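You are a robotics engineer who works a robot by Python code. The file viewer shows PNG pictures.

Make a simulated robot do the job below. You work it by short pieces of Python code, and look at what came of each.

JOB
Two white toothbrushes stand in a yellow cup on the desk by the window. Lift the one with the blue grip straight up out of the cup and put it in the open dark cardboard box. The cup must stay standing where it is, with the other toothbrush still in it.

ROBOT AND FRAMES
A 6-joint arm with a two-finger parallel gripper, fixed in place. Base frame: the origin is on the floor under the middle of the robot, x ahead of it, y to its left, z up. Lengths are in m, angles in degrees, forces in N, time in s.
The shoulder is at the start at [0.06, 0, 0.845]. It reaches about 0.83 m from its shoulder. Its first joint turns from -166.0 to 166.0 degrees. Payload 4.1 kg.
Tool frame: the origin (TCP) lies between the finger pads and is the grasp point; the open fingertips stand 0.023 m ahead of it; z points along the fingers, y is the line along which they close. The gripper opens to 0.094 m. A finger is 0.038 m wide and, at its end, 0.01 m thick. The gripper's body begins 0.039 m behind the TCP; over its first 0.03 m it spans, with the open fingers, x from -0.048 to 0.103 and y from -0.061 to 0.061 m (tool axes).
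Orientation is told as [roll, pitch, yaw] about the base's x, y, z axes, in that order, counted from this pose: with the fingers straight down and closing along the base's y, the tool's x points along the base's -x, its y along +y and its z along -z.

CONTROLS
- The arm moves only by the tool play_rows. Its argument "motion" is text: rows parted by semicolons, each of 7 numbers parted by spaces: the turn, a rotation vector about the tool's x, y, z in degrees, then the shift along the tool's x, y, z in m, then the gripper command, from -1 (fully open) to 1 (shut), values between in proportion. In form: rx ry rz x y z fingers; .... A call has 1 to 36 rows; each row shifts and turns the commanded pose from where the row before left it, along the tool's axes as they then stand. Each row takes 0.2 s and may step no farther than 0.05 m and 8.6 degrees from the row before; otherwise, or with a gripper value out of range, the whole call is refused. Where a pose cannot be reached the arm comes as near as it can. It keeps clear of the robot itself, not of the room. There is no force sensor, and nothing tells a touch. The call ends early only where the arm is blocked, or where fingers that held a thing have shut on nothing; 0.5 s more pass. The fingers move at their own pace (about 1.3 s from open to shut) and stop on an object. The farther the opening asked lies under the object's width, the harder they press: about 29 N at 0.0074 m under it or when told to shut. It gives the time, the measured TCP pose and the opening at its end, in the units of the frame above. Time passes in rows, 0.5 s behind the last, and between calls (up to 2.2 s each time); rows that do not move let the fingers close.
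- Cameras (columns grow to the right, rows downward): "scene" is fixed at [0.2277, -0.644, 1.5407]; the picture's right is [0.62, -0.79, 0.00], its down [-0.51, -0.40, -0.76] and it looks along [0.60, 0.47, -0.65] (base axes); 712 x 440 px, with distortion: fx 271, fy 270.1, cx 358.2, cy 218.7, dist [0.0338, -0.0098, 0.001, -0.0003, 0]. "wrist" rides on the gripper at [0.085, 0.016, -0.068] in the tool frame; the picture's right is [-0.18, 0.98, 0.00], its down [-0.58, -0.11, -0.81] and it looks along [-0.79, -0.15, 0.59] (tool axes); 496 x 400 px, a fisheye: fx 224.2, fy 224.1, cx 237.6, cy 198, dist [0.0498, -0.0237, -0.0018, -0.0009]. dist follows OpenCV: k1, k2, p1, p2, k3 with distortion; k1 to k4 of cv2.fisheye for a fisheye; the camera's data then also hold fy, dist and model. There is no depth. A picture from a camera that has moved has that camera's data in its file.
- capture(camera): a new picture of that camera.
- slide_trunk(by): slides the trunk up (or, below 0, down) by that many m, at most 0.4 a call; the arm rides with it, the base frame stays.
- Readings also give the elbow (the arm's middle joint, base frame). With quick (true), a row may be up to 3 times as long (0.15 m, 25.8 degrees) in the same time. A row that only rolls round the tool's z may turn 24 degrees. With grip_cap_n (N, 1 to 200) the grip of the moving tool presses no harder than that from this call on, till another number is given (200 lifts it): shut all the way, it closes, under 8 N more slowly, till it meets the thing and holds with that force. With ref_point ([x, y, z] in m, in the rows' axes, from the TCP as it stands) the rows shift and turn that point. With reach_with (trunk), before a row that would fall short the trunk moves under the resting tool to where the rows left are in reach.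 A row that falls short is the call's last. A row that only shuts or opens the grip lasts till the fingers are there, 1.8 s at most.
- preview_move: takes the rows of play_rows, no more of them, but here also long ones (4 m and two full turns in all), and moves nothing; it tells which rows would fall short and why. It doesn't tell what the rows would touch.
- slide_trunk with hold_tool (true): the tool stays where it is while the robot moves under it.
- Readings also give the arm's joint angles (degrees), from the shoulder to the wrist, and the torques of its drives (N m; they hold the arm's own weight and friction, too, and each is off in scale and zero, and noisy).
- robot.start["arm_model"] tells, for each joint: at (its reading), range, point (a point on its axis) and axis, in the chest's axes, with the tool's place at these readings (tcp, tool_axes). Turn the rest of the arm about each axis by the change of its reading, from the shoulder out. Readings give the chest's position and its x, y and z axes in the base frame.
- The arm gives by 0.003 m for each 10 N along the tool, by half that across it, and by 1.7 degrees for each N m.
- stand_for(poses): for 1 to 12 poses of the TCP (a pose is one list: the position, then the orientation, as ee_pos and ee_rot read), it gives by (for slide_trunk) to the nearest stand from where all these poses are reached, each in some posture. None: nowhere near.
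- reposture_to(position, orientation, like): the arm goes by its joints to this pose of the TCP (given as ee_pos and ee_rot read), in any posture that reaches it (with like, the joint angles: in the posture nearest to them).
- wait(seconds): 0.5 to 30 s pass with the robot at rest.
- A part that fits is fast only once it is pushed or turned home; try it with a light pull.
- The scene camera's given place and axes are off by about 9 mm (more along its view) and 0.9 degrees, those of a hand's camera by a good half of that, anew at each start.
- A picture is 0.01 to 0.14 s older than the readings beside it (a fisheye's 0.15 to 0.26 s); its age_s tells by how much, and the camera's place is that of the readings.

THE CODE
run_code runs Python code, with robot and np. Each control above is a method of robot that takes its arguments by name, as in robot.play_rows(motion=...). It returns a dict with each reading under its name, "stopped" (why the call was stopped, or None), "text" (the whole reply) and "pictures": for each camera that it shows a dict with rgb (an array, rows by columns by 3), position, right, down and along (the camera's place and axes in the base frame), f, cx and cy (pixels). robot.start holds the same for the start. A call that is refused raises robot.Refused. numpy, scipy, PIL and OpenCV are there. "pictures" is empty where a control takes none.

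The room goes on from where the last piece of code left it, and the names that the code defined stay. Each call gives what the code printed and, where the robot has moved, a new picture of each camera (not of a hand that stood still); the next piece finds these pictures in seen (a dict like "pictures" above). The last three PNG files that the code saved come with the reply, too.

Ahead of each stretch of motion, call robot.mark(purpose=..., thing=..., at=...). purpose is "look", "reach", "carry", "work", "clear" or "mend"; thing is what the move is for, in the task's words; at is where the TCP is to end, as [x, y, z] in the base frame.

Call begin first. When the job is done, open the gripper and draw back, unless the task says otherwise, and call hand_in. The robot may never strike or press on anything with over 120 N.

Request:
begin()

```text
The code runs in /workdir/runs/start0.
t: 0.0
ee_pos: [0.1753, 0.3293, 1.0778]
ee_rot: [0.0, -0.1, 0.0]
gripper_width: 0.0937
joint angles: [-70.6, -2.3, 0.0, 81.9, 0.0, 100.4, 70.6]
joint torques: [-0.2, -7.53, -0.16, -5.57, -0.03, 0.06, 0.02]
elbow: [0.0658, 0.0216, 1.1566]
trunk travel left (down, up): [-0.275, 0.315]
chest position: [0.0006, -0.0005, 0.845]
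chest axes: [[1.0, 0.0, 0.0], [0.0, 1.0, -0.0001], [0.0, 0.0001, 1.0]]
at 0 s; pictures: scene, wrist
```

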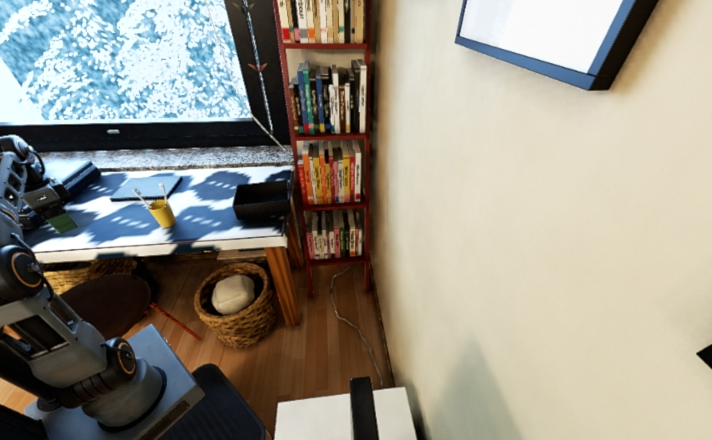

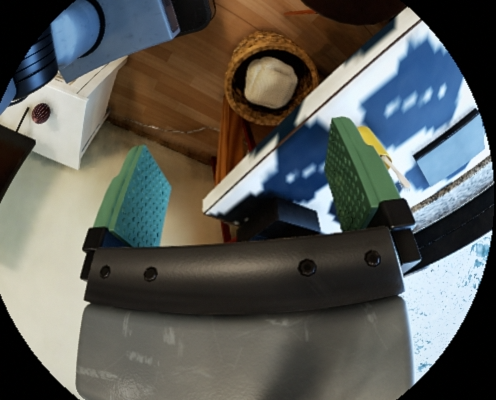

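```python
from PIL import Image
import cv2
s=robot.start
print(s.keys())
for k,v in s.items():
    if k not in('pictures',): print(k, v)
for c,p in s['pictures'].items():
    print(c,{k:v for k,v in p.items() if k!='rgb'})
im=Image.fromarray(s['pictures']['scene']['rgb'])
im.crop((0,120,320,290)).resize((1280,680),Image.LANCZOS).save('a.png')
im.crop((120,165,200,240)).resize((960,900),Image.BICUBIC).save('b.png')
Image.fromarray(s['pictures']['wrist']['rgb']).resize((1240,1000),Image.LANCZOS).save('c.png')
```

```text
dict_keys(['stopped', 'text', 't', 'ee_pos', 'ee_rot', 'gripper_width', 'joint angles', 'joint torques', 'elbow', 'trunk travel left (down, up)', 'chest position', 'chest axes', 'pictures', 'arm_model'])
stopped None
text t: 0.0
ee_pos: [0.1753, 0.3293, 1.0778]
ee_rot: [0.0, -0.1, 0.0]
gripper_width: 0.0937
joint angles: [-70.6, -2.3, 0.0, 81.9, 0.0, 100.4, 70.6]
joint torques: [-0.2, -7.53, -0.16, -5.57, -0.03, 0.06, 0.02]
elbow: [0.0658, 0.0216, 1.1566]
trunk travel left (down, up): [-0.275, 0.315]
chest position: [0.0006, -0.0005, 0.845]
chest axes: [[1.0, 0.0, 0.0], [0.0, 1.0, -0.0001], [0.0, 0.0001, 1.0]]
t 0.0
ee_pos [0.1753, 0.3293, 1.0778]
ee_rot [0.0, -0.1, 0.0]
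gripper_width 0.0937
joint angles [-70.6, -2.3, 0.0, 81.9, 0.0, 100.4, 70.6]
joint torques [-0.2, -7.53, -0.16, -5.57, -0.03, 0.06, 0.02]
elbow [0.0658, 0.0216, 1.1566]
trunk travel left (down, up) [-0.275, 0.315]
chest position [0.0006, -0.0005, 0.845]
chest axes [[1.0, 0.0, 0.0], [0.0, 1.0, -0.0001], [0.0, 0.0001, 1.0]]
arm_model {'at': [-70.55, -2.27, 0.0, 81.87, 0.0, 100.39, 70.55], 'range': [[-164.0, 164.0], [-84.0, 118.0], [0.0, 0.0], [2.0, 147.0], [-164.0, 164.0], [-115.0, 115.0], [-172.0, 172.0]], 'point': [[0.06, -0.0001, -0.1608], [0.06, -0.0001, 0.0001], [0.0588, -0.0036, 0.0936], [0.068, 0.0223, 0.3134], [0.1011, 0.1161, 0.3685], [0.1761, 0.3286, 0.4099], [0.1761, 0.3286, 0.3399]], 'axis': [[0.0, 0.0001, -1.0], [-0.943, 0.3329, 0.0001], [0.0, 0.0, 0.0], [-0.943, 0.3329, 0.0001], [0.3275, 0.9275, 0.1805], [-0.943, 0.3329, 0.0001], [0.0, 0.0001, -1.0]], 'slides': [False, False, False, False, False, False, False], 'tcp': [0.1761, 0.3286, 0.2329], 'tool_axes': [[-1.0, 0.0, 0.0], [0.0, 1.0, 0.0001], [0.0, 0.0001, -1.0]]}
scene {'position': array([ 0.2277, -0.644 ,  1.5407]), 'right': array([ 0.6155, -0.7881,  0.    ]), 'down': array([-0.5109, -0.399 , -0.7614]), 'along': array([ 0.6001,  0.4687, -0.6482]), 'f': 271.0, 'cx': 358.2, 'cy': 218.7, 'fy': 270.1, 'dist': array([ 0.0338, -0.0098,  0.001 , -0.0003,  0.    ]), 'model': 'radial', 'age_s': 0.051}
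wrist {'position': array([0.0906, 0.345 , 1.1468]), 'right': array([1.840e-01, 9.829e-01, 8.000e-04]), 'down': array([ 0.5818, -0.1095,  0.8059]), 'along': array([ 0.7922, -0.1479, -0.5921]), 'f': 224.2, 'cx': 237.6, 'cy': 198.0, 'fy': 224.1, 'dist': array([ 0.0498, -0.0237, -0.0018, -0.0009]), 'model': 'fisheye', 'age_s': 0.189}
at 0 s; pictures: a.png, b.png, c.png
```

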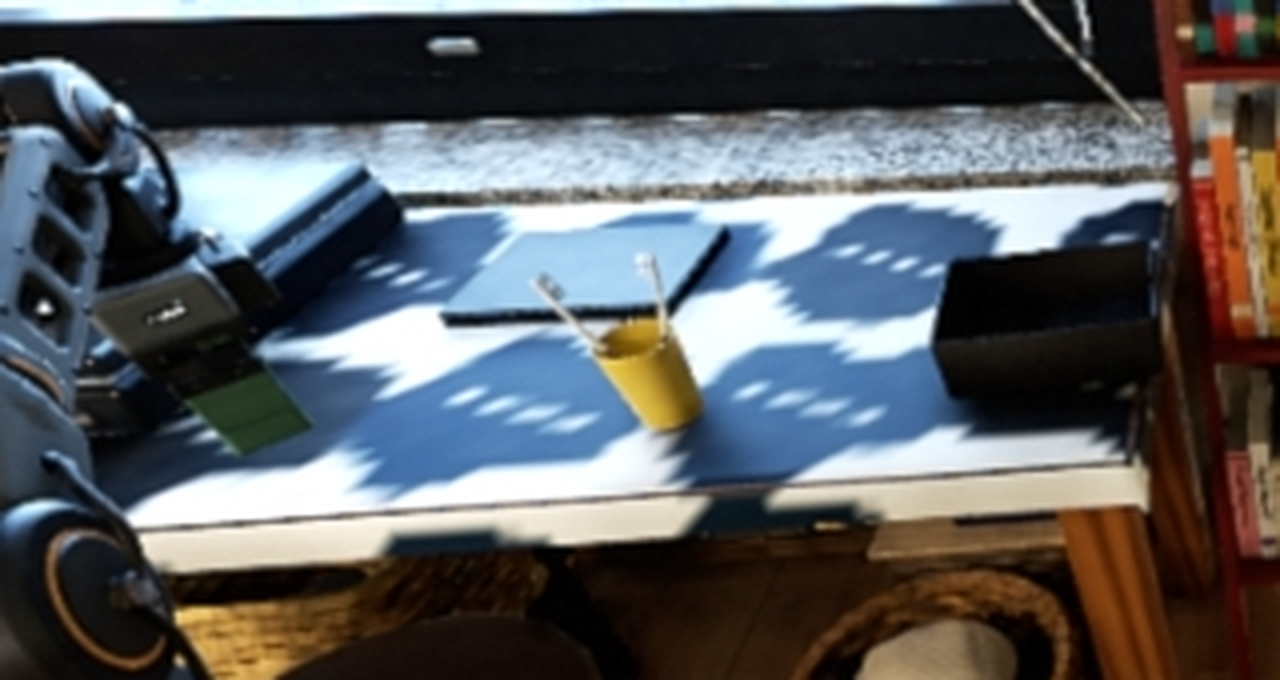

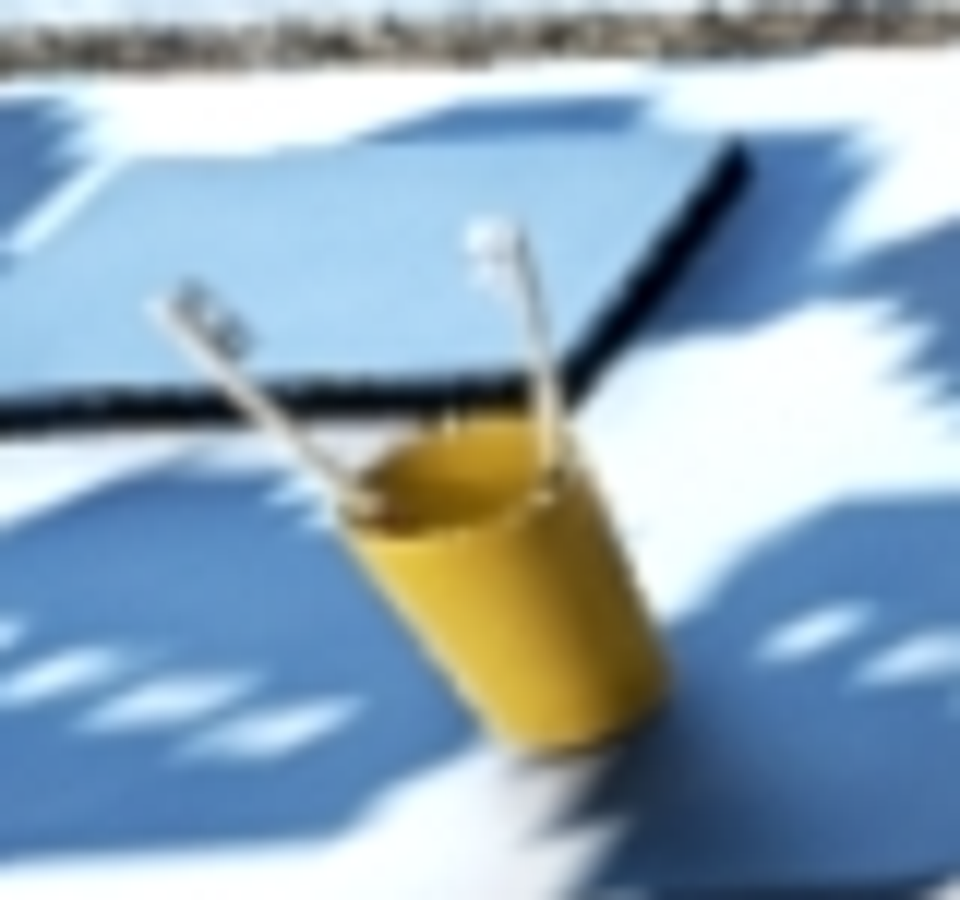

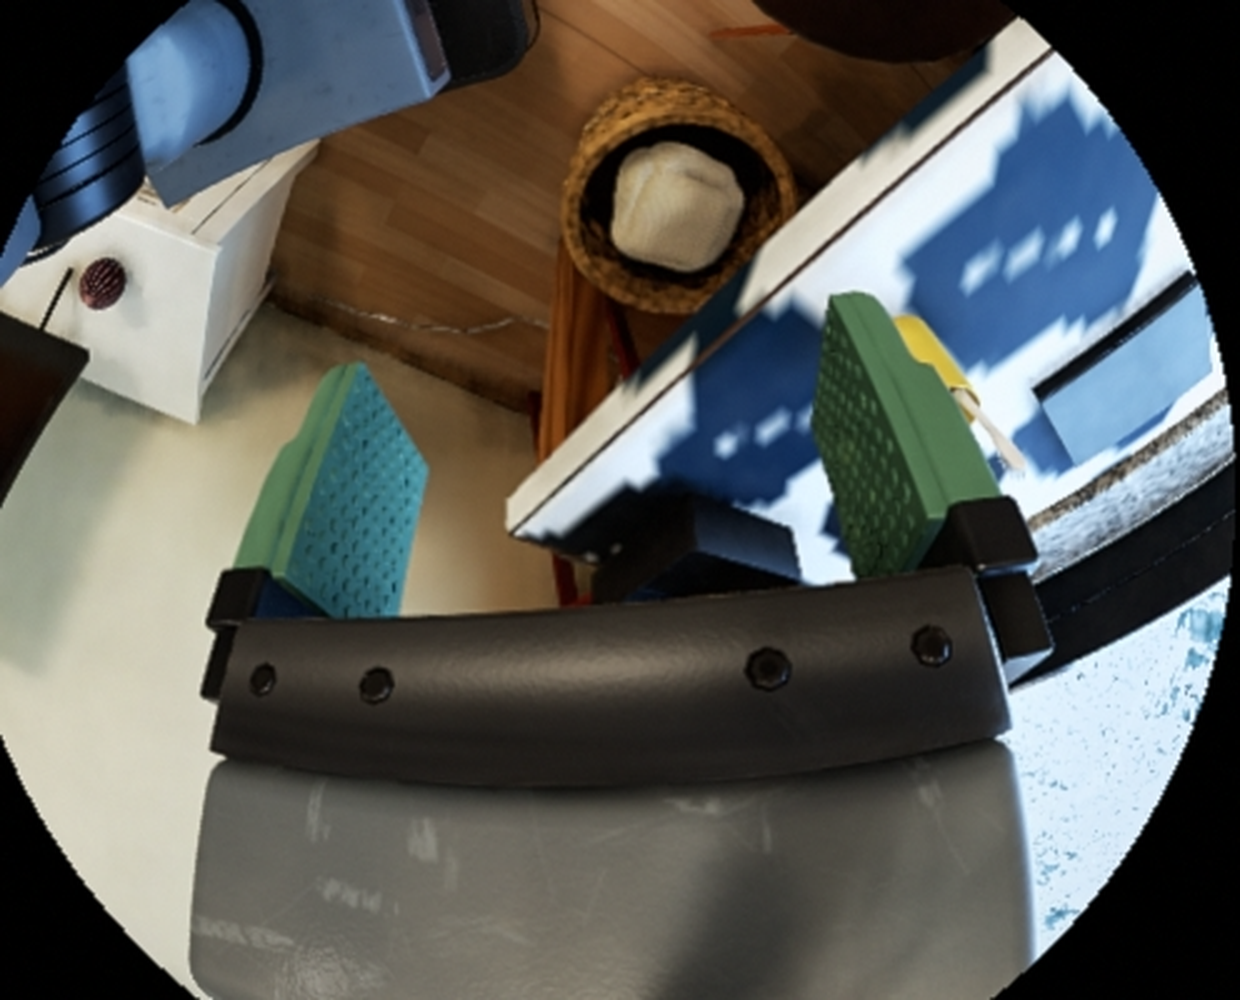

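```python
from scipy.spatial.transform import Rotation as Rot
def K(p): return np.array([[p['f'],0,p['cx']],[0,p['fy'],p['cy']],[0,0,1.]])
def CR(p):
    M=np.array([p['right'],p['down'],p['along']]).T
    u,_,vt=np.linalg.svd(M); return u@vt
def ray(p,uv):
    a=np.array([[uv]],float)
    if p['model']=='fisheye':
        x=(uv[0]-p['cx'])/p['f']; y=(uv[1]-p['cy'])/p['fy']; td=np.hypot(x,y); k=p['dist']; t=td
        for _ in range(30):
            f=t*(1+k[0]*t**2+k[1]*t**4+k[2]*t**6+k[3]*t**8)-td
            df=1+3*k[0]*t**2+5*k[1]*t**4+7*k[2]*t**6+9*k[3]*t**8
            t-=f/df
        d=np.array([x/td*np.sin(t),y/td*np.sin(t),np.cos(t)])
    else:
        n=cv2.undistortPoints(a,K(p),np.array(p['dist']))[0,0]
        d=np.array([n[0],n[1],1.])
    d=CR(p)@d
    return np.array(p['position']),d/np.linalg.norm(d)
def proj(p,X):
    c=CR(p).T@(np.array(X,float)-p['position'])
    if p['model']=='fisheye':
        r=np.hypot(c[0],c[1]); t=np.arctan2(r,c[2]);k=p['dist']
        td=t*(1+k[0]*t**2+k[1]*t**4+k[2]*t**6+k[3]*t**8)
        return np.array([p['cx']+p['f']*td*c[0]/r,p['cy']+p['fy']*td*c[1]/r])
    return cv2.projectPoints(c[None],np.zeros(3),np.zeros(3),K(p),np.array(p['dist']))[0][0,0]
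def tri(rays):
    A=np.zeros((3,3));b=np.zeros(3)
    for o,d in rays:
        M=np.eye(3)-np.outer(d,d);A+=M;b+=M@o
    X=np.linalg.solve(A,b)
    return X,[round(float(np.linalg.norm(np.cross(X-o,d))),4) for o,d in rays]
def onz(p,uv,z):
    o,d=ray(p,uv); return o+d*(z-o[2])/d[2]
np.set_printoptions(precision=4,suppress=True)
S0=s['pictures']['scene'];W0=s['pictures']['wrist']
print('desk corner',tri([ray(S0,(284,235)),ray(W0,(203.5,213.5))]))
print('book corner',tri([ray(S0,(167.5,198)),ray(W0,(413,155.5))]))
print('brush?',tri([ray(S0,(162,183)),ray(W0,(408,188))]), tri([ray(S0,(132.5,189.5)),ray(W0,(408,188))]))
print('tcp in scene',proj(S0,s['ee_pos']))
for z in (0.7,0.74,0.78):
    print(z,'cup base',onz(S0,(168,221.5),z),'box',[onz(S0,u,z) for u in [(238,219),(288,214)]])
```

```text
desk corner (array([0.6905, 0.1153, 0.7446]), [0.0023, 0.0023])
book corner (array([0.516 , 0.7727, 0.7442]), [0.0031, 0.0031])
brush? (array([0.508 , 0.6887, 0.8636]), [0.0016, 0.0016]) (array([0.3905, 0.5912, 0.9384]), [0.0035, 0.0035])
tcp in scene [ 51.0908 215.5435]
0.7 cup base [0.4448 0.651  0.7   ] box [array([0.6532, 0.4126, 0.7   ]), array([0.8234, 0.2554, 0.7   ])]
0.74 cup base [0.4345 0.5894 0.74  ] box [array([0.6329, 0.3624, 0.74  ]), array([0.7951, 0.2126, 0.74  ])]
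0.78 cup base [0.4242 0.5278 0.78  ] box [array([0.6127, 0.3121, 0.78  ]), array([0.7667, 0.1698, 0.78  ])]
at 0 s; pictures: none, as the robot has not moved
```

```python
ims=[robot.capture(camera='scene')['pictures']['scene']['rgb'].astype(float) for _ in range(8)]
avg=np.mean(ims,0)
def crop(a,box,k,name,gamma=1.0,grid=True):
    a=(255*(np.clip(a,0,255)/255.)**gamma).astype(np.uint8)
    x0,y0,x1,y1=box
    c=np.array(Image.fromarray(a).crop(box).resize(((x1-x0)*k,(y1-y0)*k),Image.BICUBIC))
    if grid:
        st=10 if k>=5 else 20
        for x in range((x0//st+1)*st,x1,st):
            X=int((x-x0+.5)*k); cv2.line(c,(X,0),(X,10),(255,0,0),1); cv2.putText(c,str(x),(X-12,22),0,0.4,(255,0,0),1)
        for y in range((y0//st+1)*st,y1,st):
            Y=int((y-y0+.5)*k); cv2.line(c,(0,Y),(10,Y),(255,0,0),1); cv2.putText(c,str(y),(12,Y+4),0,0.4,(255,0,0),1)
    Image.fromarray(c).save(name)
crop(avg,(220,165,310,245),12,'a.png',0.45)
crop(avg,(125,172,185,232),16,'b.png',1.0)
wavg=np.mean([robot.capture(camera='wrist')['pictures']['wrist']['rgb'].astype(float) for _ in range(6)],0)
crop(wavg,(195,110,435,250),5,'c.png',0.6)
```

```text
at 0 s; pictures: a.png, b.png, c.png
```

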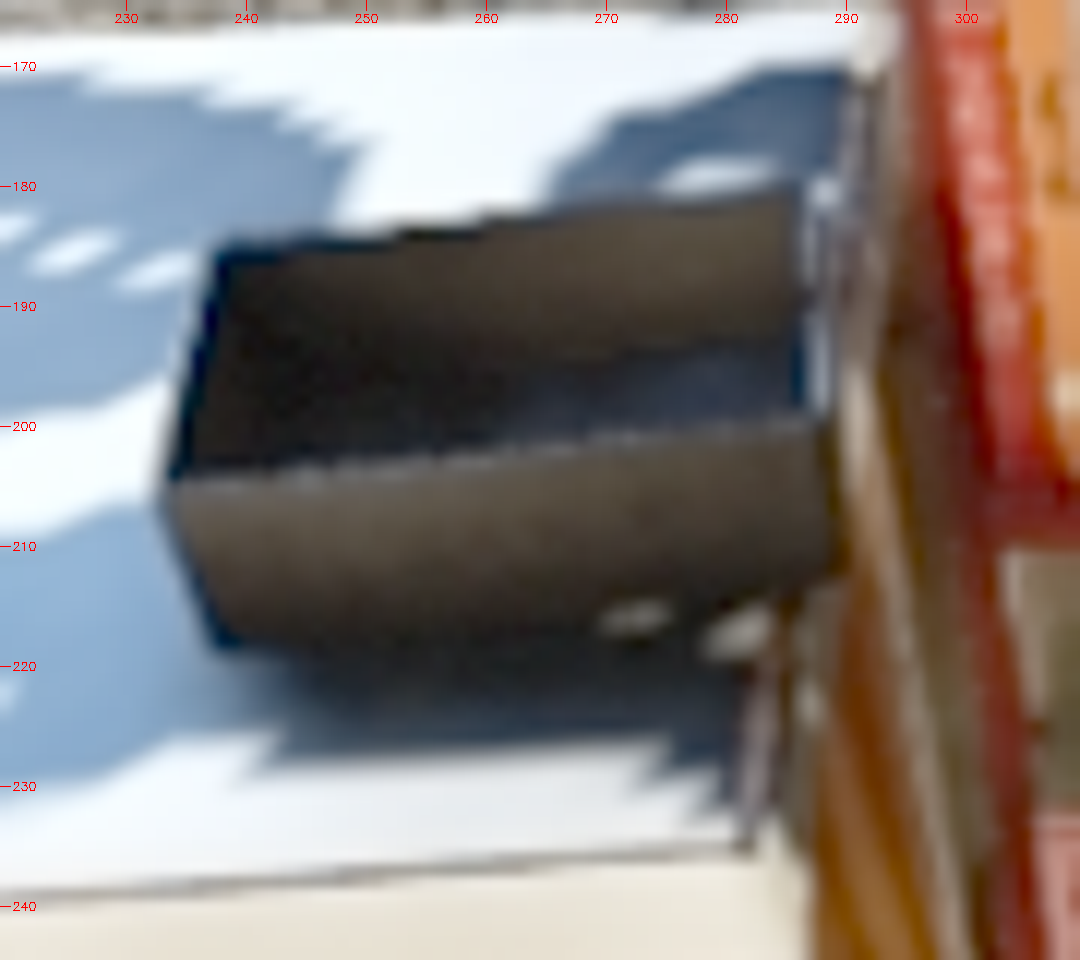

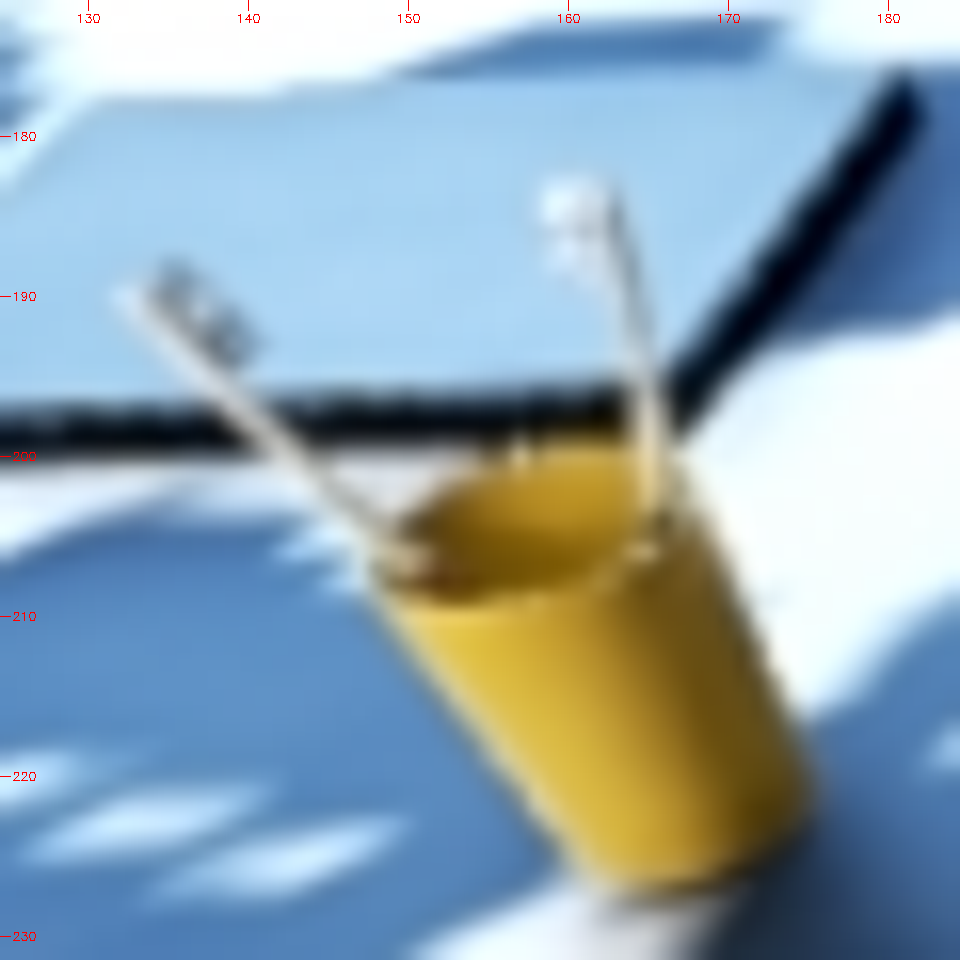

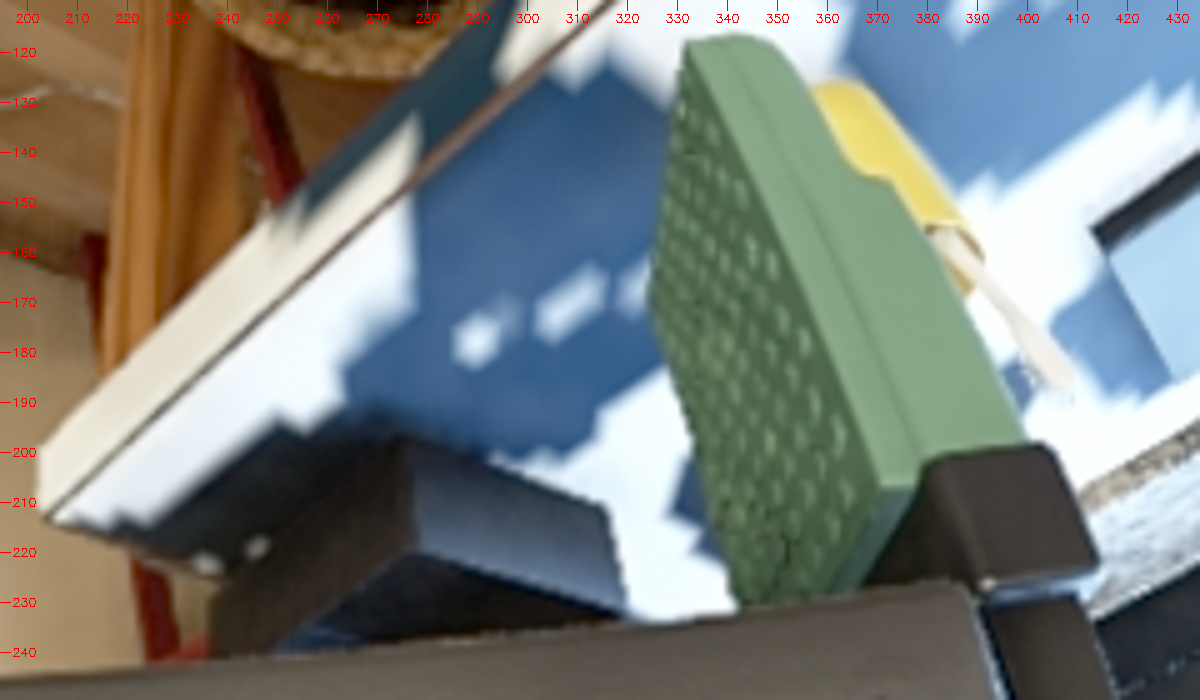

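```python
print('box FL top',tri([ray(S0,(233,205)),ray(W0,(278,219.5))]))
print('box FL bot',tri([ray(S0,(237.5,218.5)),ray(W0,(277,198.5))]))
print('box BL top',tri([ray(S0,(237.5,185.3)),ray(W0,(320,232))]))
for z in (0.81,0.82,0.83):
    P=[onz(S0,u,z) for u in [(233,205),(237.5,185.3),(286.5,180.3),(288,199.5)]]
    print(z,P,[np.linalg.norm(P[i]-P[i-1]).round(3) for i in range(4)])
for z in (0.83,0.84,0.85):
    print('rim',z,onz(S0,(157.5,204.2),z),onz(S0,(148,207),z),onz(S0,(167,202),z))
print('L at rim',tri([ray(S0,(149,205.7)),ray(W0,(382.5,156))]))
for z in (0.92,0.93,0.94):
    print('tips',z,onz(S0,(132.3,189.5),z),onz(S0,(162,183),z))
print('desk front edge',onz(S0,(35,252),0.74),onz(S0,(284,235),0.74),'back',onz(S0,(100,172),0.74),onz(S0,(290,166),0.74))
```

```text
box FL top (array([0.6329, 0.3564, 0.8273]), [0.0035, 0.0035])
box FL bot (array([0.633 , 0.3599, 0.7524]), [0.0062, 0.0062])
box BL top (array([0.7389, 0.4873, 0.8248]), [0.0073, 0.0073])
0.81 [array([0.6394, 0.3752, 0.81  ]), array([0.7425, 0.4976, 0.81  ]), array([0.9178, 0.3477, 0.81  ]), array([0.8147, 0.2176, 0.81  ])] [np.float64(0.236), np.float64(0.16), np.float64(0.231), np.float64(0.166)]
0.82 [array([0.6338, 0.3612, 0.82  ]), array([0.7354, 0.482 , 0.82  ]), array([0.9084, 0.3342, 0.82  ]), array([0.8067, 0.2059, 0.82  ])] [np.float64(0.232), np.float64(0.158), np.float64(0.228), np.float64(0.164)]
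0.83 [array([0.6282, 0.3473, 0.83  ]), array([0.7284, 0.4664, 0.83  ]), array([0.8989, 0.3206, 0.83  ]), array([0.7986, 0.1941, 0.83  ])] [np.float64(0.229), np.float64(0.156), np.float64(0.224), np.float64(0.161)]
rim 0.83 [0.4366 0.6013 0.83  ] [0.4041 0.6114 0.83  ] [0.4681 0.5863 0.83  ]
rim 0.84 [0.4337 0.5837 0.84  ] [0.4016 0.5938 0.84  ] [0.4648 0.569  0.84  ]
rim 0.85 [0.4308 0.5662 0.85  ] [0.3991 0.5761 0.85  ] [0.4614 0.5517 0.85  ]
L at rim (array([0.4052, 0.5842, 0.848 ]), [0.0009, 0.0009])
tips 0.92 [0.3932 0.6217 0.92  ] [0.4856 0.5808 0.92  ]
tips 0.93 [0.3905 0.6013 0.93  ] [0.4815 0.5611 0.93  ]
tips 0.94 [0.3878 0.5809 0.94  ] [0.4773 0.5414 0.94  ]
desk front edge [0.0393 0.8032 0.74  ] [0.6908 0.1173 0.74  ] back [0.4031 1.3169 0.74  ] [1.1006 0.5474 0.74  ]
at 0 s; pictures: none, as the robot has not moved
```

```python
from scipy.optimize import least_squares, minimize
AM=s['arm_model']; Q0=np.array(AM['at']); RNG=np.array(AM['range']); JI=[0,1,3,4,5,6]
AX=np.array(AM['axis']);PT=np.array(AM['point'])
def rotm(a,t):
    a=np.array(a,float);a=a/np.linalg.norm(a);Kk=np.array([[0,-a[2],a[1]],[a[2],0,-a[0]],[-a[1],a[0],0]])
    return np.eye(3)+np.sin(t)*Kk+(1-np.cos(t))*Kk@Kk
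RB=np.diag([-1.,1,-1])
def fk(q,cz=0.845):
    R=np.eye(3);t=np.zeros(3)
    for i in JI:
        Ri=rotm(AX[i],np.radians(q[i]-Q0[i])); ti=PT[i]-Ri@PT[i]
        t=R@ti+t;R=R@Ri
    return R@np.array(AM['tcp'])+t+[0,0,cz],R@RB
def ik(p,R,q0,cz=0.845):
    def f(x):
        q=np.zeros(7);q[JI]=x;P,RR=fk(q,cz)
        return np.r_[(P-p),0.2*Rot.from_matrix(RR@R.T).as_rotvec()]
    r=least_squares(f,np.array(q0)[JI],x_scale=50.)
    q=np.zeros(7);q[JI]=r.x
    return q,np.linalg.norm(r.fun)
def R_of(rpy): return Rot.from_euler('xyz',rpy,degrees=True).as_matrix()@RB
def rpy_of(R): return Rot.from_matrix(R@RB.T).as_euler('xyz',degrees=True)
def unit(v): v=np.array(v,float); return v/np.linalg.norm(v)
def dirv(az,dn): az,dn=np.radians([az,dn]); return np.array([np.cos(az)*np.cos(dn),np.sin(az)*np.cos(dn),-np.sin(dn)])
# gripper shape from the wrist picture (tool frame)
R0=R_of(s['ee_rot']);P0=np.array(s['ee_pos'])
def tray(uv):
    o,d=ray(W0,uv);return R0.T@(o-P0),R0.T@d
for n,uv in dict(rt1=(332,118),rt2=(325,168),rb=(371,207),lt1=(144,146),lt2=(171,187),lb=(113,231)).items():
    o,d=tray(uv); y=0.0468*(1 if n[0]=='r' else -1); print(n,o+d*(y-o[1])/d[1])
for n,uv in dict(bl=(95,249),br=(388,227)).items():
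    o,d=tray(uv); print(n,o+d*(-0.039-o[2])/d[2], o+d*(0.03-o[0])/d[0])
for n,uv in dict(gl=(84,305),gr=(404,297),gl2=(77,380),gr2=(413,360)).items():
    o,d=tray(uv); print(n,o+d*(0.03-o[0])/d[0])
c=np.array(Image.fromarray((255*(avg/255)**0.6).astype(np.uint8)).crop((0,125,110,245)).resize((880,960),Image.BICUBIC))
for x in(-0.048,0.103):
  for y in (-0.061,0.061):
    for z in (-0.039,-0.069):
        u=proj(S0,P0+R0@[x,y,z]); cv2.circle(c,(int((u[0]+.5)*8),int((u[1]-125+.5)*8)),4,(255,0,0) if y<0 else (255,255,0),-1)
for x in(-0.019,0.019):
  for y in (-0.057,0.047):
        u=proj(S0,P0+R0@[x,y,0.023]); cv2.circle(c,(int((u[0]+.5)*8),int((u[1]-125+.5)*8)),4,(255,0,255),-1)
Image.fromarray(c).save('a.png')
```

```text
rt1 [0.027  0.0468 0.0117]
rt2 [-0.0056  0.0468  0.0121]
rb [ 0.0262  0.0468 -0.0346]
lt1 [ 0.0217 -0.0468  0.0194]
lt2 [-0.0152 -0.0468  0.0205]
lb [ 0.0219 -0.0468 -0.0317]
bl [ 0.0206 -0.0555 -0.039 ] [ 0.03   -0.0451 -0.0434]
br [ 0.0193  0.0542 -0.039 ] [ 0.03    0.0479 -0.044 ]
gl [ 0.03   -0.0438 -0.0634]
gr [ 0.03    0.0467 -0.0637]
gl2 [ 0.03   -0.0429 -0.0886]
gr2 [ 0.03    0.0465 -0.0801]
at 0 s; pictures: a.png
```

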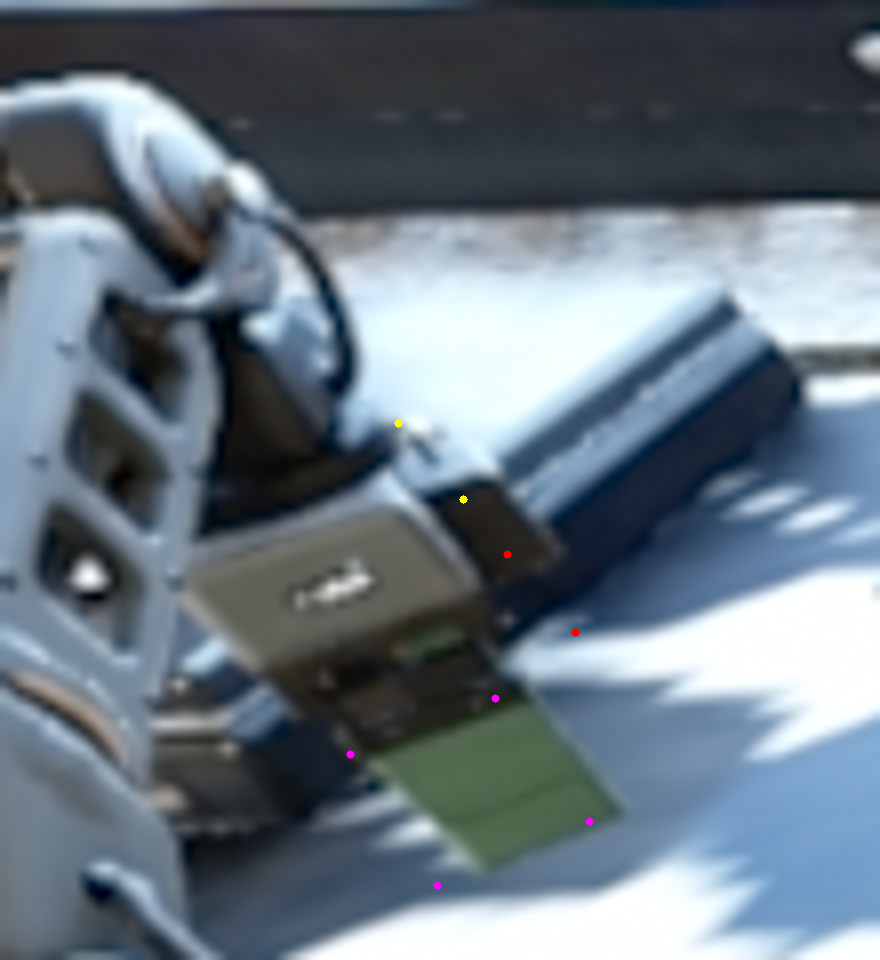

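```python
BC=np.array([0.760,0.343,0.742]);Ba=unit([0.745,-0.667,0]);Bb=np.array([-Ba[1],Ba[0],0]);HL,HW,BH=0.114,0.08,0.085
def boxpts():
    P=[]
    for z in (BH,BH-0.02,BH-0.04):
        for t in np.linspace(-1,1,24):
            for sg in(-1,1):
                P+= [BC+Ba*HL*t+Bb*HW*sg+[0,0,z],BC+Ba*HL*sg+Bb*HW*t+[0,0,z]]
    return np.array(P)
BP=boxpts()
def gboxes(w=0.05):
    return [((-0.048,-0.05,-0.18),(0.04,0.05,-0.039)),((0.03,-0.03,-0.13),(0.11,0.05,-0.039)),((-0.019,-w/2-0.014,-0.04),(0.019,w/2+0.014,0.023))]
def clear(P,R,pts,w=0.05):
    L=(pts-P)@R;m=9
    for lo,hi in gboxes(w):
        d=np.maximum(np.array(lo)-L,L-np.array(hi)); sd=np.linalg.norm(np.maximum(d,0),axis=1)+np.minimum(d.max(1),0); m=min(m,sd.min())
    return m
def frame(d,up,top=True):
    z=unit(d);x=unit(up-z*(up@z))*(1 if top else -1);return np.array([x,np.cross(z,x),z]).T
rng=np.random.default_rng(0);res=[]
Lb=0.19
for it in range(400000):
    Lg=0.14
    azH=rng.uniform(-180,180);inc=rng.uniform(10,60)
    h0=dirv(azH,0);H=dirv(azH,inc)
    c=BC+Ba*rng.uniform(-.03,.03)+Bb*rng.uniform(-.06,.06)
    e=c+h0*Lb/2;t=c-h0*Lb/2
    if max(abs((e-BC)@Ba),abs((t-BC)@Ba))>HL-0.015 or max(abs((e-BC)@Bb),abs((t-BC)@Bb))>HW-0.015: continue
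    G=e+[0,0,0.008]-H*Lg
    az=rng.uniform(-20,70);dn=rng.uniform(10,70);d=dirv(az,dn)
    P=G-d*0.008
    W=P-0.177*d
    if np.hypot(W[0]-0.06,W[1])>0.64: continue
    al=np.degrees(np.arccos(d@H))
    if not 28<al<100: continue
    for top in(True,False):
        R=frame(d,-H,top)
        if clear(P,R,BP)>0.01: res.append((top,inc,np.degrees(np.arccos(abs(R[2,1]))),al,azH,az,dn,(c-BC)@Ba,(c-BC)@Bb,*P))
res=np.array(res);print(len(res))
np.set_printoptions(precision=3,suppress=True,linewidth=160)
for top in(1,0):
    for sl in(30,45,55,65,75,85):
        r=res[(res[:,0]==top)&(res[:,2]>sl)]
        if len(r): print(r[np.argsort(r[:,1])[:2]])
```

```text
1032
[[  1.     38.607  51.332  40.32  -14.49   41.18   51.208  -0.013  -0.014   0.723   0.341   0.844]
 [  1.     39.065  47.274  28.015  -9.364  27.796  47.194  -0.017  -0.012   0.721   0.345   0.844]]
[[  1.     38.607  51.332  40.32  -14.49   41.18   51.208  -0.013  -0.014   0.723   0.341   0.844]
 [  1.     39.065  47.274  28.015  -9.364  27.796  47.194  -0.017  -0.012   0.721   0.345   0.844]]
[[  1.     41.693  61.916  77.77  151.75   32.405  45.022   0.006  -0.023   0.753   0.314   0.849]
 [  1.     41.732  55.393  67.519 -56.282  42.898  44.574  -0.005  -0.019   0.734   0.336   0.849]]
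[[  1.     44.171  75.952  85.648 157.629   7.008  46.542  -0.     -0.027   0.741   0.32    0.853]
 [  1.     44.559  71.648  78.118 158.98   21.642  50.35    0.     -0.028   0.741   0.319   0.854]]
[[  1.     44.171  75.952  85.648 157.629   7.008  46.542  -0.     -0.027   0.741   0.32    0.853]
 [  1.     47.159  78.016  90.192 154.935  -1.511  40.167   0.008  -0.026   0.742   0.319   0.858]]
[[  1.     52.6    86.21   89.508 176.879   4.777  37.63   -0.024   0.002   0.727   0.361   0.866]
 [  1.     53.246  87.027  97.459 167.551  -6.802  29.148  -0.01   -0.001   0.734   0.352   0.866]]
[[  0.     38.607  51.332  40.32  -14.49   41.18   51.208  -0.013  -0.014   0.723   0.341   0.844]
 [  0.     39.065  47.274  28.015  -9.364  27.796  47.194  -0.017  -0.012   0.721   0.345   0.844]]
[[  0.     38.607  51.332  40.32  -14.49   41.18   51.208  -0.013  -0.014   0.723   0.341   0.844]
 [  0.     39.065  47.274  28.015  -9.364  27.796  47.194  -0.017  -0.012   0.721   0.345   0.844]]
[[  0.     41.732  55.393  67.519 -56.282  42.898  44.574  -0.005  -0.019   0.734   0.336   0.849]
 [  0.     46.126  60.012  74.055 -63.937  48.743  41.276   0.003  -0.019   0.745   0.324   0.856]]
[[  0.     50.829  69.474  67.214 153.78   29.422  51.687  -0.005  -0.03    0.726   0.324   0.865]
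 [  0.     50.933  70.4    71.35  157.361  27.49   48.922  -0.006  -0.027   0.726   0.327   0.865]]
[[  0.     55.51   75.173  70.059 150.724  11.186  49.11    0.004  -0.037   0.72    0.32    0.871]
 [  0.     58.359  75.064  66.892 162.148  25.652  48.971   0.005  -0.012   0.731   0.335   0.875]]
[[  0.     59.838  86.947  69.655 172.764   1.709  50.269  -0.018  -0.01    0.711   0.35    0.877]]
at 0 s; pictures: none, as the robot has not moved
```

```python
from scipy.optimize import differential_evolution
def place_eval(x,top,Lg=0.145,Lb=0.195,w=0.03,reach=0.643,marg=0.009,slide=60,off=0.010):
    azH,inc,ca,cb,az,dn=x
    h0=dirv(azH,0);H=dirv(azH,inc);c=BC+Ba*ca+Bb*cb
    e=c+h0*Lb/2;t=c-h0*Lb/2
    pen=max(0,max(abs((e-BC)@Ba),abs((t-BC)@Ba))-(HL-0.015))+max(0,max(abs((e-BC)@Bb),abs((t-BC)@Bb))-(HW-0.015))
    G=e+[0,0,0.008]-H*Lg;d=dirv(az,dn);P=G-d*off;W=P-0.177*d
    pen+=max(0,np.hypot(W[0]-0.06,W[1])-reach)
    al=np.degrees(np.arccos(d@H));pen+=max(0,32-al,al-95)*0.002
    R=frame(d,-H,top);cl=clear(P,R,BP,w);pen+=max(0,marg-cl)
    sa=np.degrees(np.arccos(min(1,abs(R[2,1])/np.cos(np.radians(inc)))));pen+=max(0,slide-sa)*0.002
    return inc+pen*3000,P,R,al,sa,pen
for top in(False,True):
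  for lo,hi in((-100,20),(90,200)):
    for sl in (55,68):
        r=differential_evolution(lambda x:place_eval(x,top,slide=sl)[0],[(lo,hi),(5,65),(-.03,.03),(-.065,.05),(-20,80),(10,80)],seed=1,maxiter=80,popsize=12,polish=False)
        f,P,R,al,sa,pen=place_eval(r.x,top,slide=sl)
        print(top,r.x,P,'alpha %.0f slide %.0f pen %.4f'%(al,sa,pen),R[:,0])
```

```text
False [-14.585  27.913  -0.012  -0.014  34.303  58.471] [0.708 0.345 0.826] alpha 45 slide 56 pen 0.0000 [ 0.775 -0.604  0.184]
False [-11.747  29.547  -0.014  -0.016  10.137  57.808] [0.706 0.345 0.83 ] alpha 32 slide 68 pen 0.0004 [ 0.767 -0.483  0.422]
False [154.979  35.363  -0.006  -0.036  36.342  50.471] [0.745 0.307 0.842] alpha 79 slide 55 pen 0.0000 [-0.857  0.276 -0.435]
False [150.063  41.979  -0.002  -0.043   9.91   55.327] [0.733 0.307 0.855] alpha 77 slide 68 pen 0.0001 [-0.791  0.358 -0.496]
True [-12.002  46.689   0.013   0.015   6.134  18.252] [0.769 0.345 0.859] alpha 32 slide 56 pen 0.0000 [0.242 0.43  0.87 ]
True [-6.758 46.606  0.018  0.005  4.539 15.93 ] [0.765 0.335 0.858] alpha 32 slide 69 pen 0.0000 [0.245 0.274 0.93 ]
True [147.047  32.727  -0.003  -0.031  27.067  49.949] [0.752 0.305 0.836] alpha 82 slide 56 pen 0.0000 [ 0.796 -0.42   0.435]
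True [154.273  33.843  -0.003  -0.037   9.672  49.82 ] [0.748 0.307 0.838] alpha 91 slide 68 pen 0.0000 [ 0.741 -0.362  0.566]
at 0 s; pictures: none, as the robot has not moved
```

```python
from scipy.spatial.transform import Slerp
from scipy.interpolate import CubicSpline
def gcmd(w): return float(np.clip(1-2*w/0.094,-1,1))
def rows_from(poses,P,R):
    out=[]
    for p,r,g in poses:
        rv=np.degrees(Rot.from_matrix(R.T@r).as_rotvec());sh=R.T@(p-P)
        assert np.linalg.norm(rv)<8.6 and np.linalg.norm(sh)<0.05,(rv,sh)
        out.append('%.3f %.3f %.3f %.5f %.5f %.5f %.3f'%(*rv,*sh,g));P,R=p,r
    return '; '.join(out)
def ease(n,a=0.3):
    t=(np.arange(n)+.5)/n;v=np.minimum(1,np.minimum(t,1-t)/a);return np.cumsum(v)/v.sum()
def line(P,R,P1,R1,g0,g1,n):
    sl=Slerp([0,1],Rot.from_matrix([R,R1]))
    return [(P+(P1-P)*u,sl(min(u,1)).as_matrix(),g0+(g1-g0)*u) for u in ease(n)]
def pose(r): return np.array(r['ee_pos']),R_of(r['ee_rot'])
B=unit([0.2,-0.13,0.97]);TIP=np.array([0.472,0.558,0.935])
def graspR(B,az,al):
    h=dirv(az,0);h=unit(h-B*(h@B));d=h*np.sin(np.radians(al))-B*np.cos(np.radians(al));return frame(d,B,False)
Rg=graspR(B,55,36);Pg=TIP-B*0.05-Rg@[-0.0095,0,0.0095]
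CZ=0.98
print(Pg,rpy_of(Rg),ik(Pg,Rg,[-54,50,0,50,0,40,0],CZ))
print('lift',ik(Pg+[0,0,.14],Rg,[-54,50,0,50,0,40,0],CZ))
f,Pp,Rp,*_=place_eval([-12,30,-0.014,-0.016,18,58],False)
print(Pp,rpy_of(Rp),ik(Pp,Rp,[-28,75,0,35,0,50,-120],CZ))
R1=frame(dirv(60,70),np.array([0.03,-0.02,1.]),False);P1=np.array([0.435,0.495,1.0])
print(rpy_of(R1),ik(P1,R1,[-54,50,0,50,0,40,0],CZ))
CAMP=R0.T@(W0['position']-P0);CAMR=R0.T@CR(W0)
def camat(P,R):
    c=dict(W0);M=R@CAMR;c.update(position=P+R@CAMP,right=M[:,0],down=M[:,1],along=M[:,2]);return c
c=camat(P1,R1);print(c['position'],proj(c,[0.43,0.586,0.84]),proj(c,[0.43,0.586,0.74]),proj(c,TIP),proj(c,[0.39,0.59,0.938]),proj(c,P1+R1@[0,0,.023]),proj(c,BC))
```

```text
[0.455 0.553 0.889] [ 16.804 -34.354  45.329] (array([-50.998,  50.185,   0.   ,  67.369,  28.105,  29.824, -20.052]), np.float64(8.577768854164862e-08))
lift (array([-50.999,  43.147,   0.   ,  55.468,  18.592,  47.296,  -8.043]), np.float64(2.594010167274978e-07))
[0.706 0.345 0.831] [-25.383  20.171 144.008] (array([ -29.534,   71.577,    0.   ,   35.333,   -9.13 ,   41.973, -113.968]), np.float64(7.948263378179442e-07))
[  2.195 -19.884  53.572] (array([-52.089,  38.848,   0.   ,  63.083,   3.173,  58.278,  -3.068]), np.float64(1.5020757488447378e-06))
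[0.363 0.42  1.037] [285.644  65.285] [268.956  21.838] [251.948 145.078] [350.657 121.625] [237.766 156.601] [ 45.95  101.527]
at 0 s; pictures: none, as the robot has not moved
```

```python
robot.mark(purpose='reach',thing='toothbrush with the blue grip',at=P1.tolist())
r=robot.slide_trunk(by=0.135,hold_tool=True);print(r['text'])
P,R=pose(r)
m=rows_from(line(P,R,P1,R1,-1,gcmd(0.045),11),P,R)
pv=robot.preview_move(motion=m);print(pv['text'])
```

```text
t: 2.6
ee_pos: [0.1765, 0.3298, 1.0764]
ee_rot: [0.0, -0.1, 0.0]
gripper_width: 0.0937
joint angles: [-70.6, -4.4, 0.0, 106.8, 0.0, 77.6, 70.6]
joint torques: [-0.15, -7.78, -0.09, -6.01, 0.0, 0.14, 0.02]
elbow: [0.0625, 0.0113, 1.2925]
trunk travel left (down, up): [-0.41, 0.18]
chest position: [0.0, 0.001, 0.9777]
chest axes: [[1.0, 0.0, 0.0], [0.0, 1.0, -0.0001], [0.0, 0.0001, 1.0]]
every row is in reach
at 3 s; pictures: scene, wrist
```

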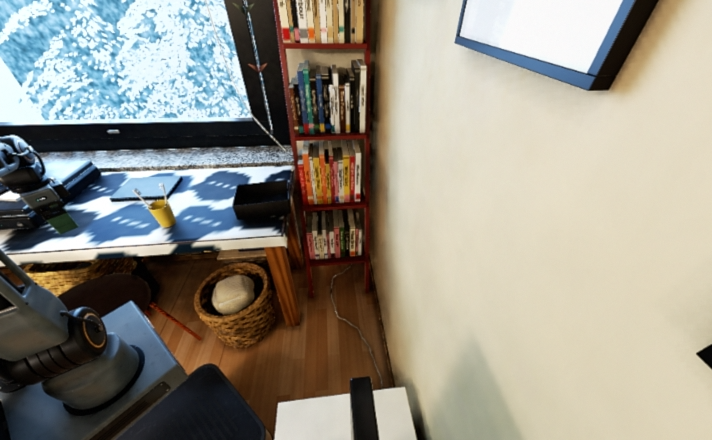

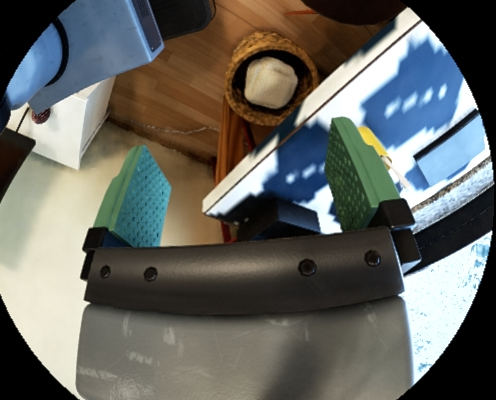

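```python
r=robot.play_rows(motion=m);print(r['text'])
def cap(c,n=6):
    ps=[robot.capture(camera=c)['pictures'][c] for _ in range(n)]
    p=dict(ps[-1]);p['rgb']=np.mean([q['rgb'].astype(float) for q in ps],0);return p
W1=cap('wrist');S1=cap('scene');PO1=pose(r)
crop(W1['rgb'],(210,0,390,170),6,'a.png',0.9)
crop(W1['rgb'],(0,20,180,200),5,'b.png',0.55)
```

```text
t: 5.2
ee_pos: [0.4337, 0.495, 1.0011]
ee_rot: [2.1, -19.5, 53.7]
gripper_width: 0.0457
joint angles: [-52.1, 38.7, 0.0, 62.6, 3.1, 59.3, -3.1]
joint torques: [-0.43, -16.81, -0.02, -6.43, -0.03, -0.33, 0.05]
elbow: [0.1971, 0.1748, 1.1968]
joints allow a turn about the tool's z of: [170.0, -170.0]
trunk travel left (down, up): [-0.41, 0.18]
chest position: [-0.0001, 0.001, 0.9777]
chest axes: [[1.0, 0.0, 0.0001], [0.0, 1.0, -0.0001], [-0.0001, 0.0001, 1.0]]
at 5 s; pictures: scene, wrist, a.png, b.png
```

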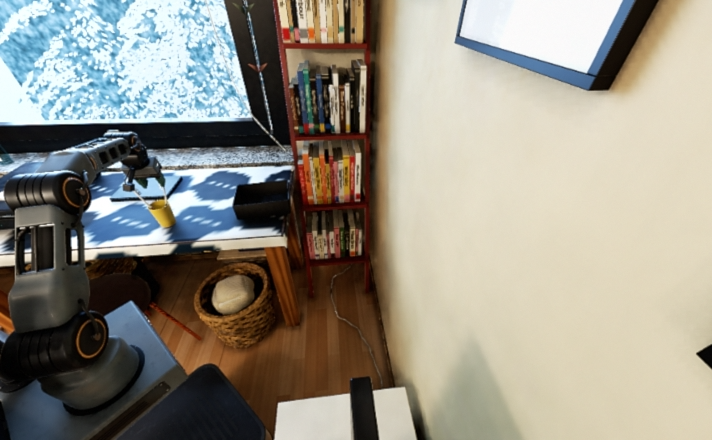

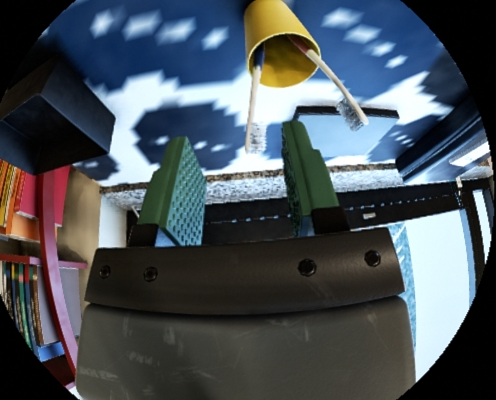

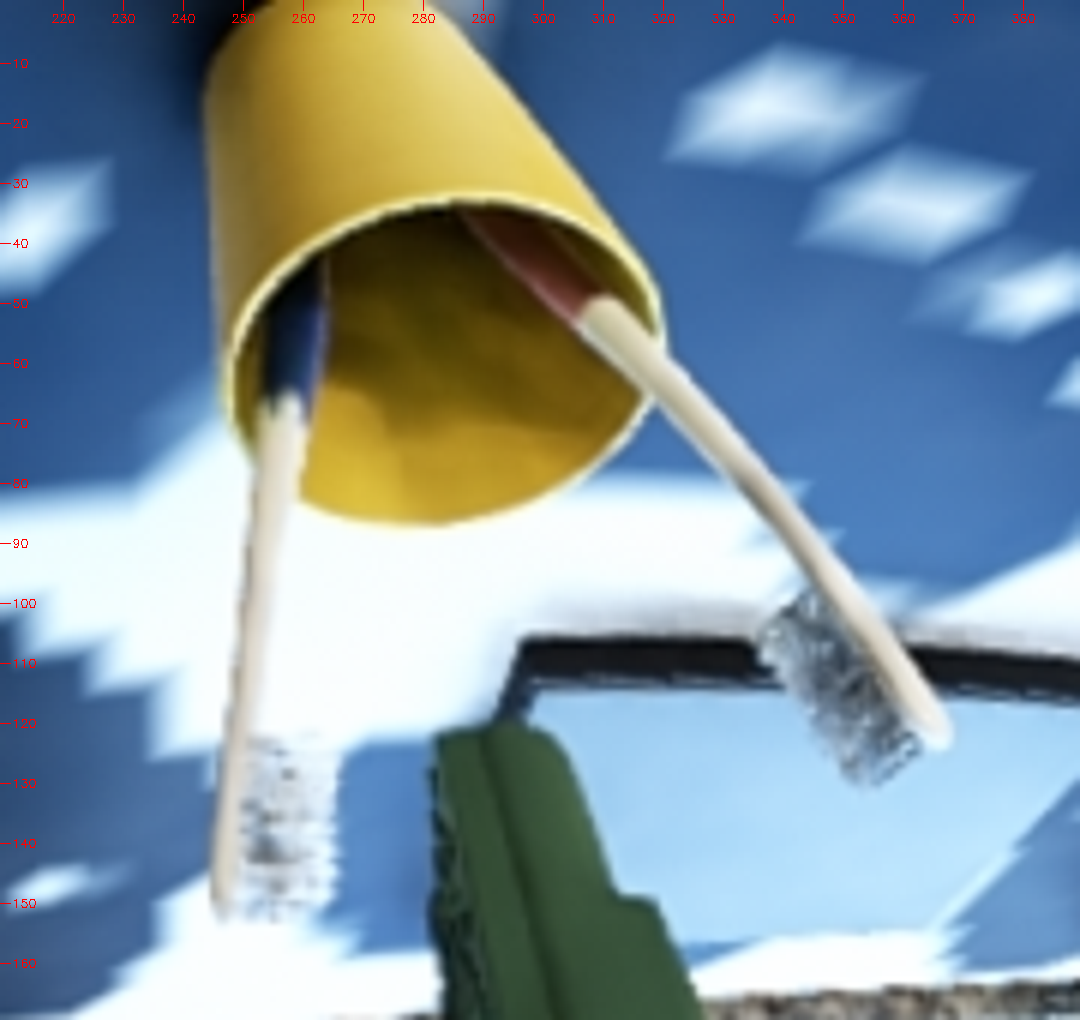

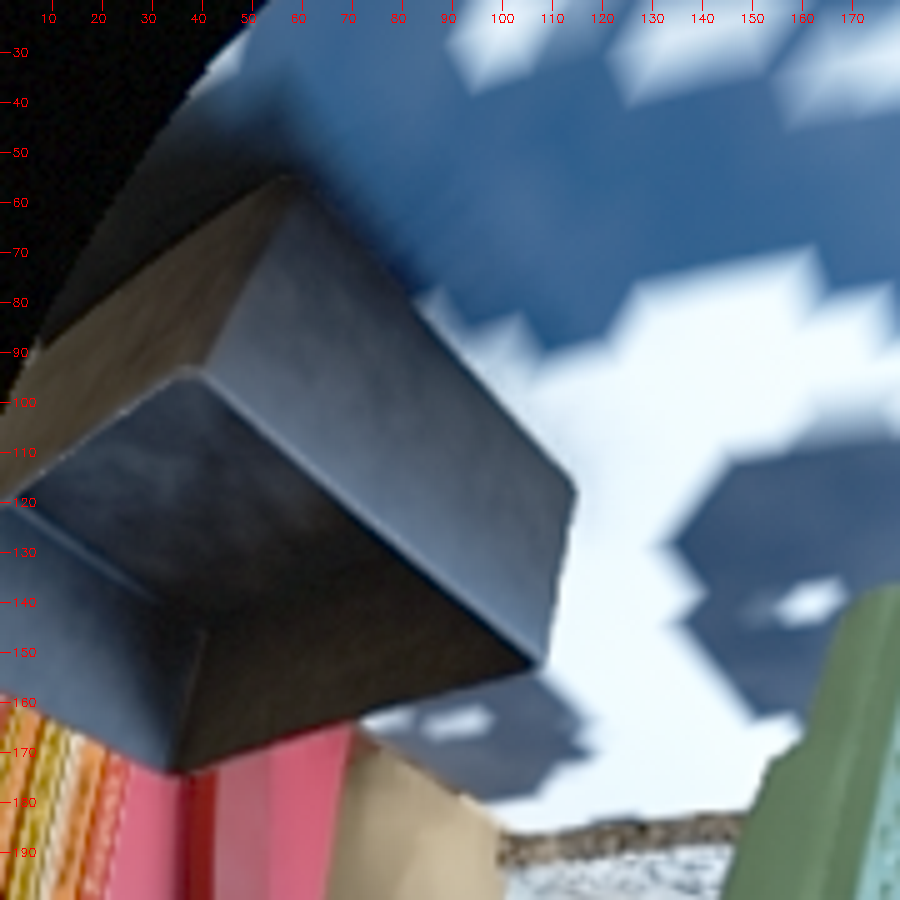

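```python
W0['rgb']=wavg;S0=dict(S0);S0['rgb']=avg
crop(W1['rgb'],(125,105,355,255),5,'a.png',0.7)
crop(S1['rgb'],(100,140,190,215),12,'b.png',0.6)
crop(W0['rgb'],(80,105,420,255),4,'c.png',0.7)
def spot(p,uv,r):
    a=p['rgb'][:,:,0];x,y=uv
    for _ in range(4):
        xi,yi=int(round(x)),int(round(y));Y,X=np.mgrid[yi-r:yi+r+1,xi-r:xi+r+1];v=a[Y,X];mk=(X-x)**2+(Y-y)**2<=r*r
        w=np.clip(v-(v[mk].max()+v[mk].min())/2,0,None)*mk;x,y=(X*w).sum()/w.sum(),(Y*w).sum()/w.sum()
    return (round(x,2),round(y,2))
sS=[spot(S0,u,3) for u in [(116,219),(124.5,221),(135,223),(143,225),(188,217.5),(197,219.5),(207,221.5),(216,223.5)]]
sW1=[spot(W1,u,9) for u in [(395,61),(379,49),(362,34),(341,18),(214,39),(178,33),(141,26),(104,25)]]
sW0=[spot(W0,u,6) for u in [(442,92),(427,95),(409,101),(392,108)]]+[None,None,spot(W0,(308,170),6),spot(W0,(290,177),6)]
for a,b,c in zip(sS,sW1,sW0):
    print(a,b,c,tri([ray(S0,a),ray(W1,b)]+([ray(W0,c)] if c else [])))
```

```text
(np.float64(115.96), np.float64(218.57)) (np.float64(395.75), np.float64(61.27)) (np.float64(441.77), np.float64(90.96)) (array([0.296, 0.771, 0.756]), [0.0079, 0.0059, 0.004])
(np.float64(124.26), np.float64(220.74)) (np.float64(382.28), np.float64(48.7)) (np.float64(427.24), np.float64(95.09)) (array([0.312, 0.729, 0.754]), [0.0081, 0.0066, 0.0038])
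(np.float64(133.55), np.float64(222.82)) (np.float64(363.36), np.float64(34.21)) (np.float64(410.05), np.float64(100.99)) (array([0.331, 0.683, 0.752]), [0.0076, 0.0068, 0.0035])
(np.float64(143.25), np.float64(225.25)) (np.float64(337.58), np.float64(17.57)) (np.float64(389.92), np.float64(108.64)) (array([0.352, 0.633, 0.752]), [0.0058, 0.0058, 0.0034])
(np.float64(187.41), np.float64(217.11)) (np.float64(214.41), np.float64(38.22)) None (array([0.498, 0.546, 0.744]), [0.002, 0.002])
(np.float64(196.44), np.float64(219.13)) (np.float64(180.19), np.float64(30.3)) None (array([0.515, 0.5  , 0.744]), [0.0023, 0.0023])
(np.float64(206.48), np.float64(221.37)) (np.float64(138.45), np.float64(25.53)) (np.float64(308.02), np.float64(170.97)) (array([0.535, 0.448, 0.749]), [0.0015, 0.0029, 0.0039])
(np.float64(216.07), np.float64(223.7)) (np.float64(101.35), np.float64(23.29)) (np.float64(290.02), np.float64(177.56)) (array([0.552, 0.4  , 0.75 ]), [0.0017, 0.0024, 0.0037])
at 5 s; pictures: a.png, b.png, c.png
```

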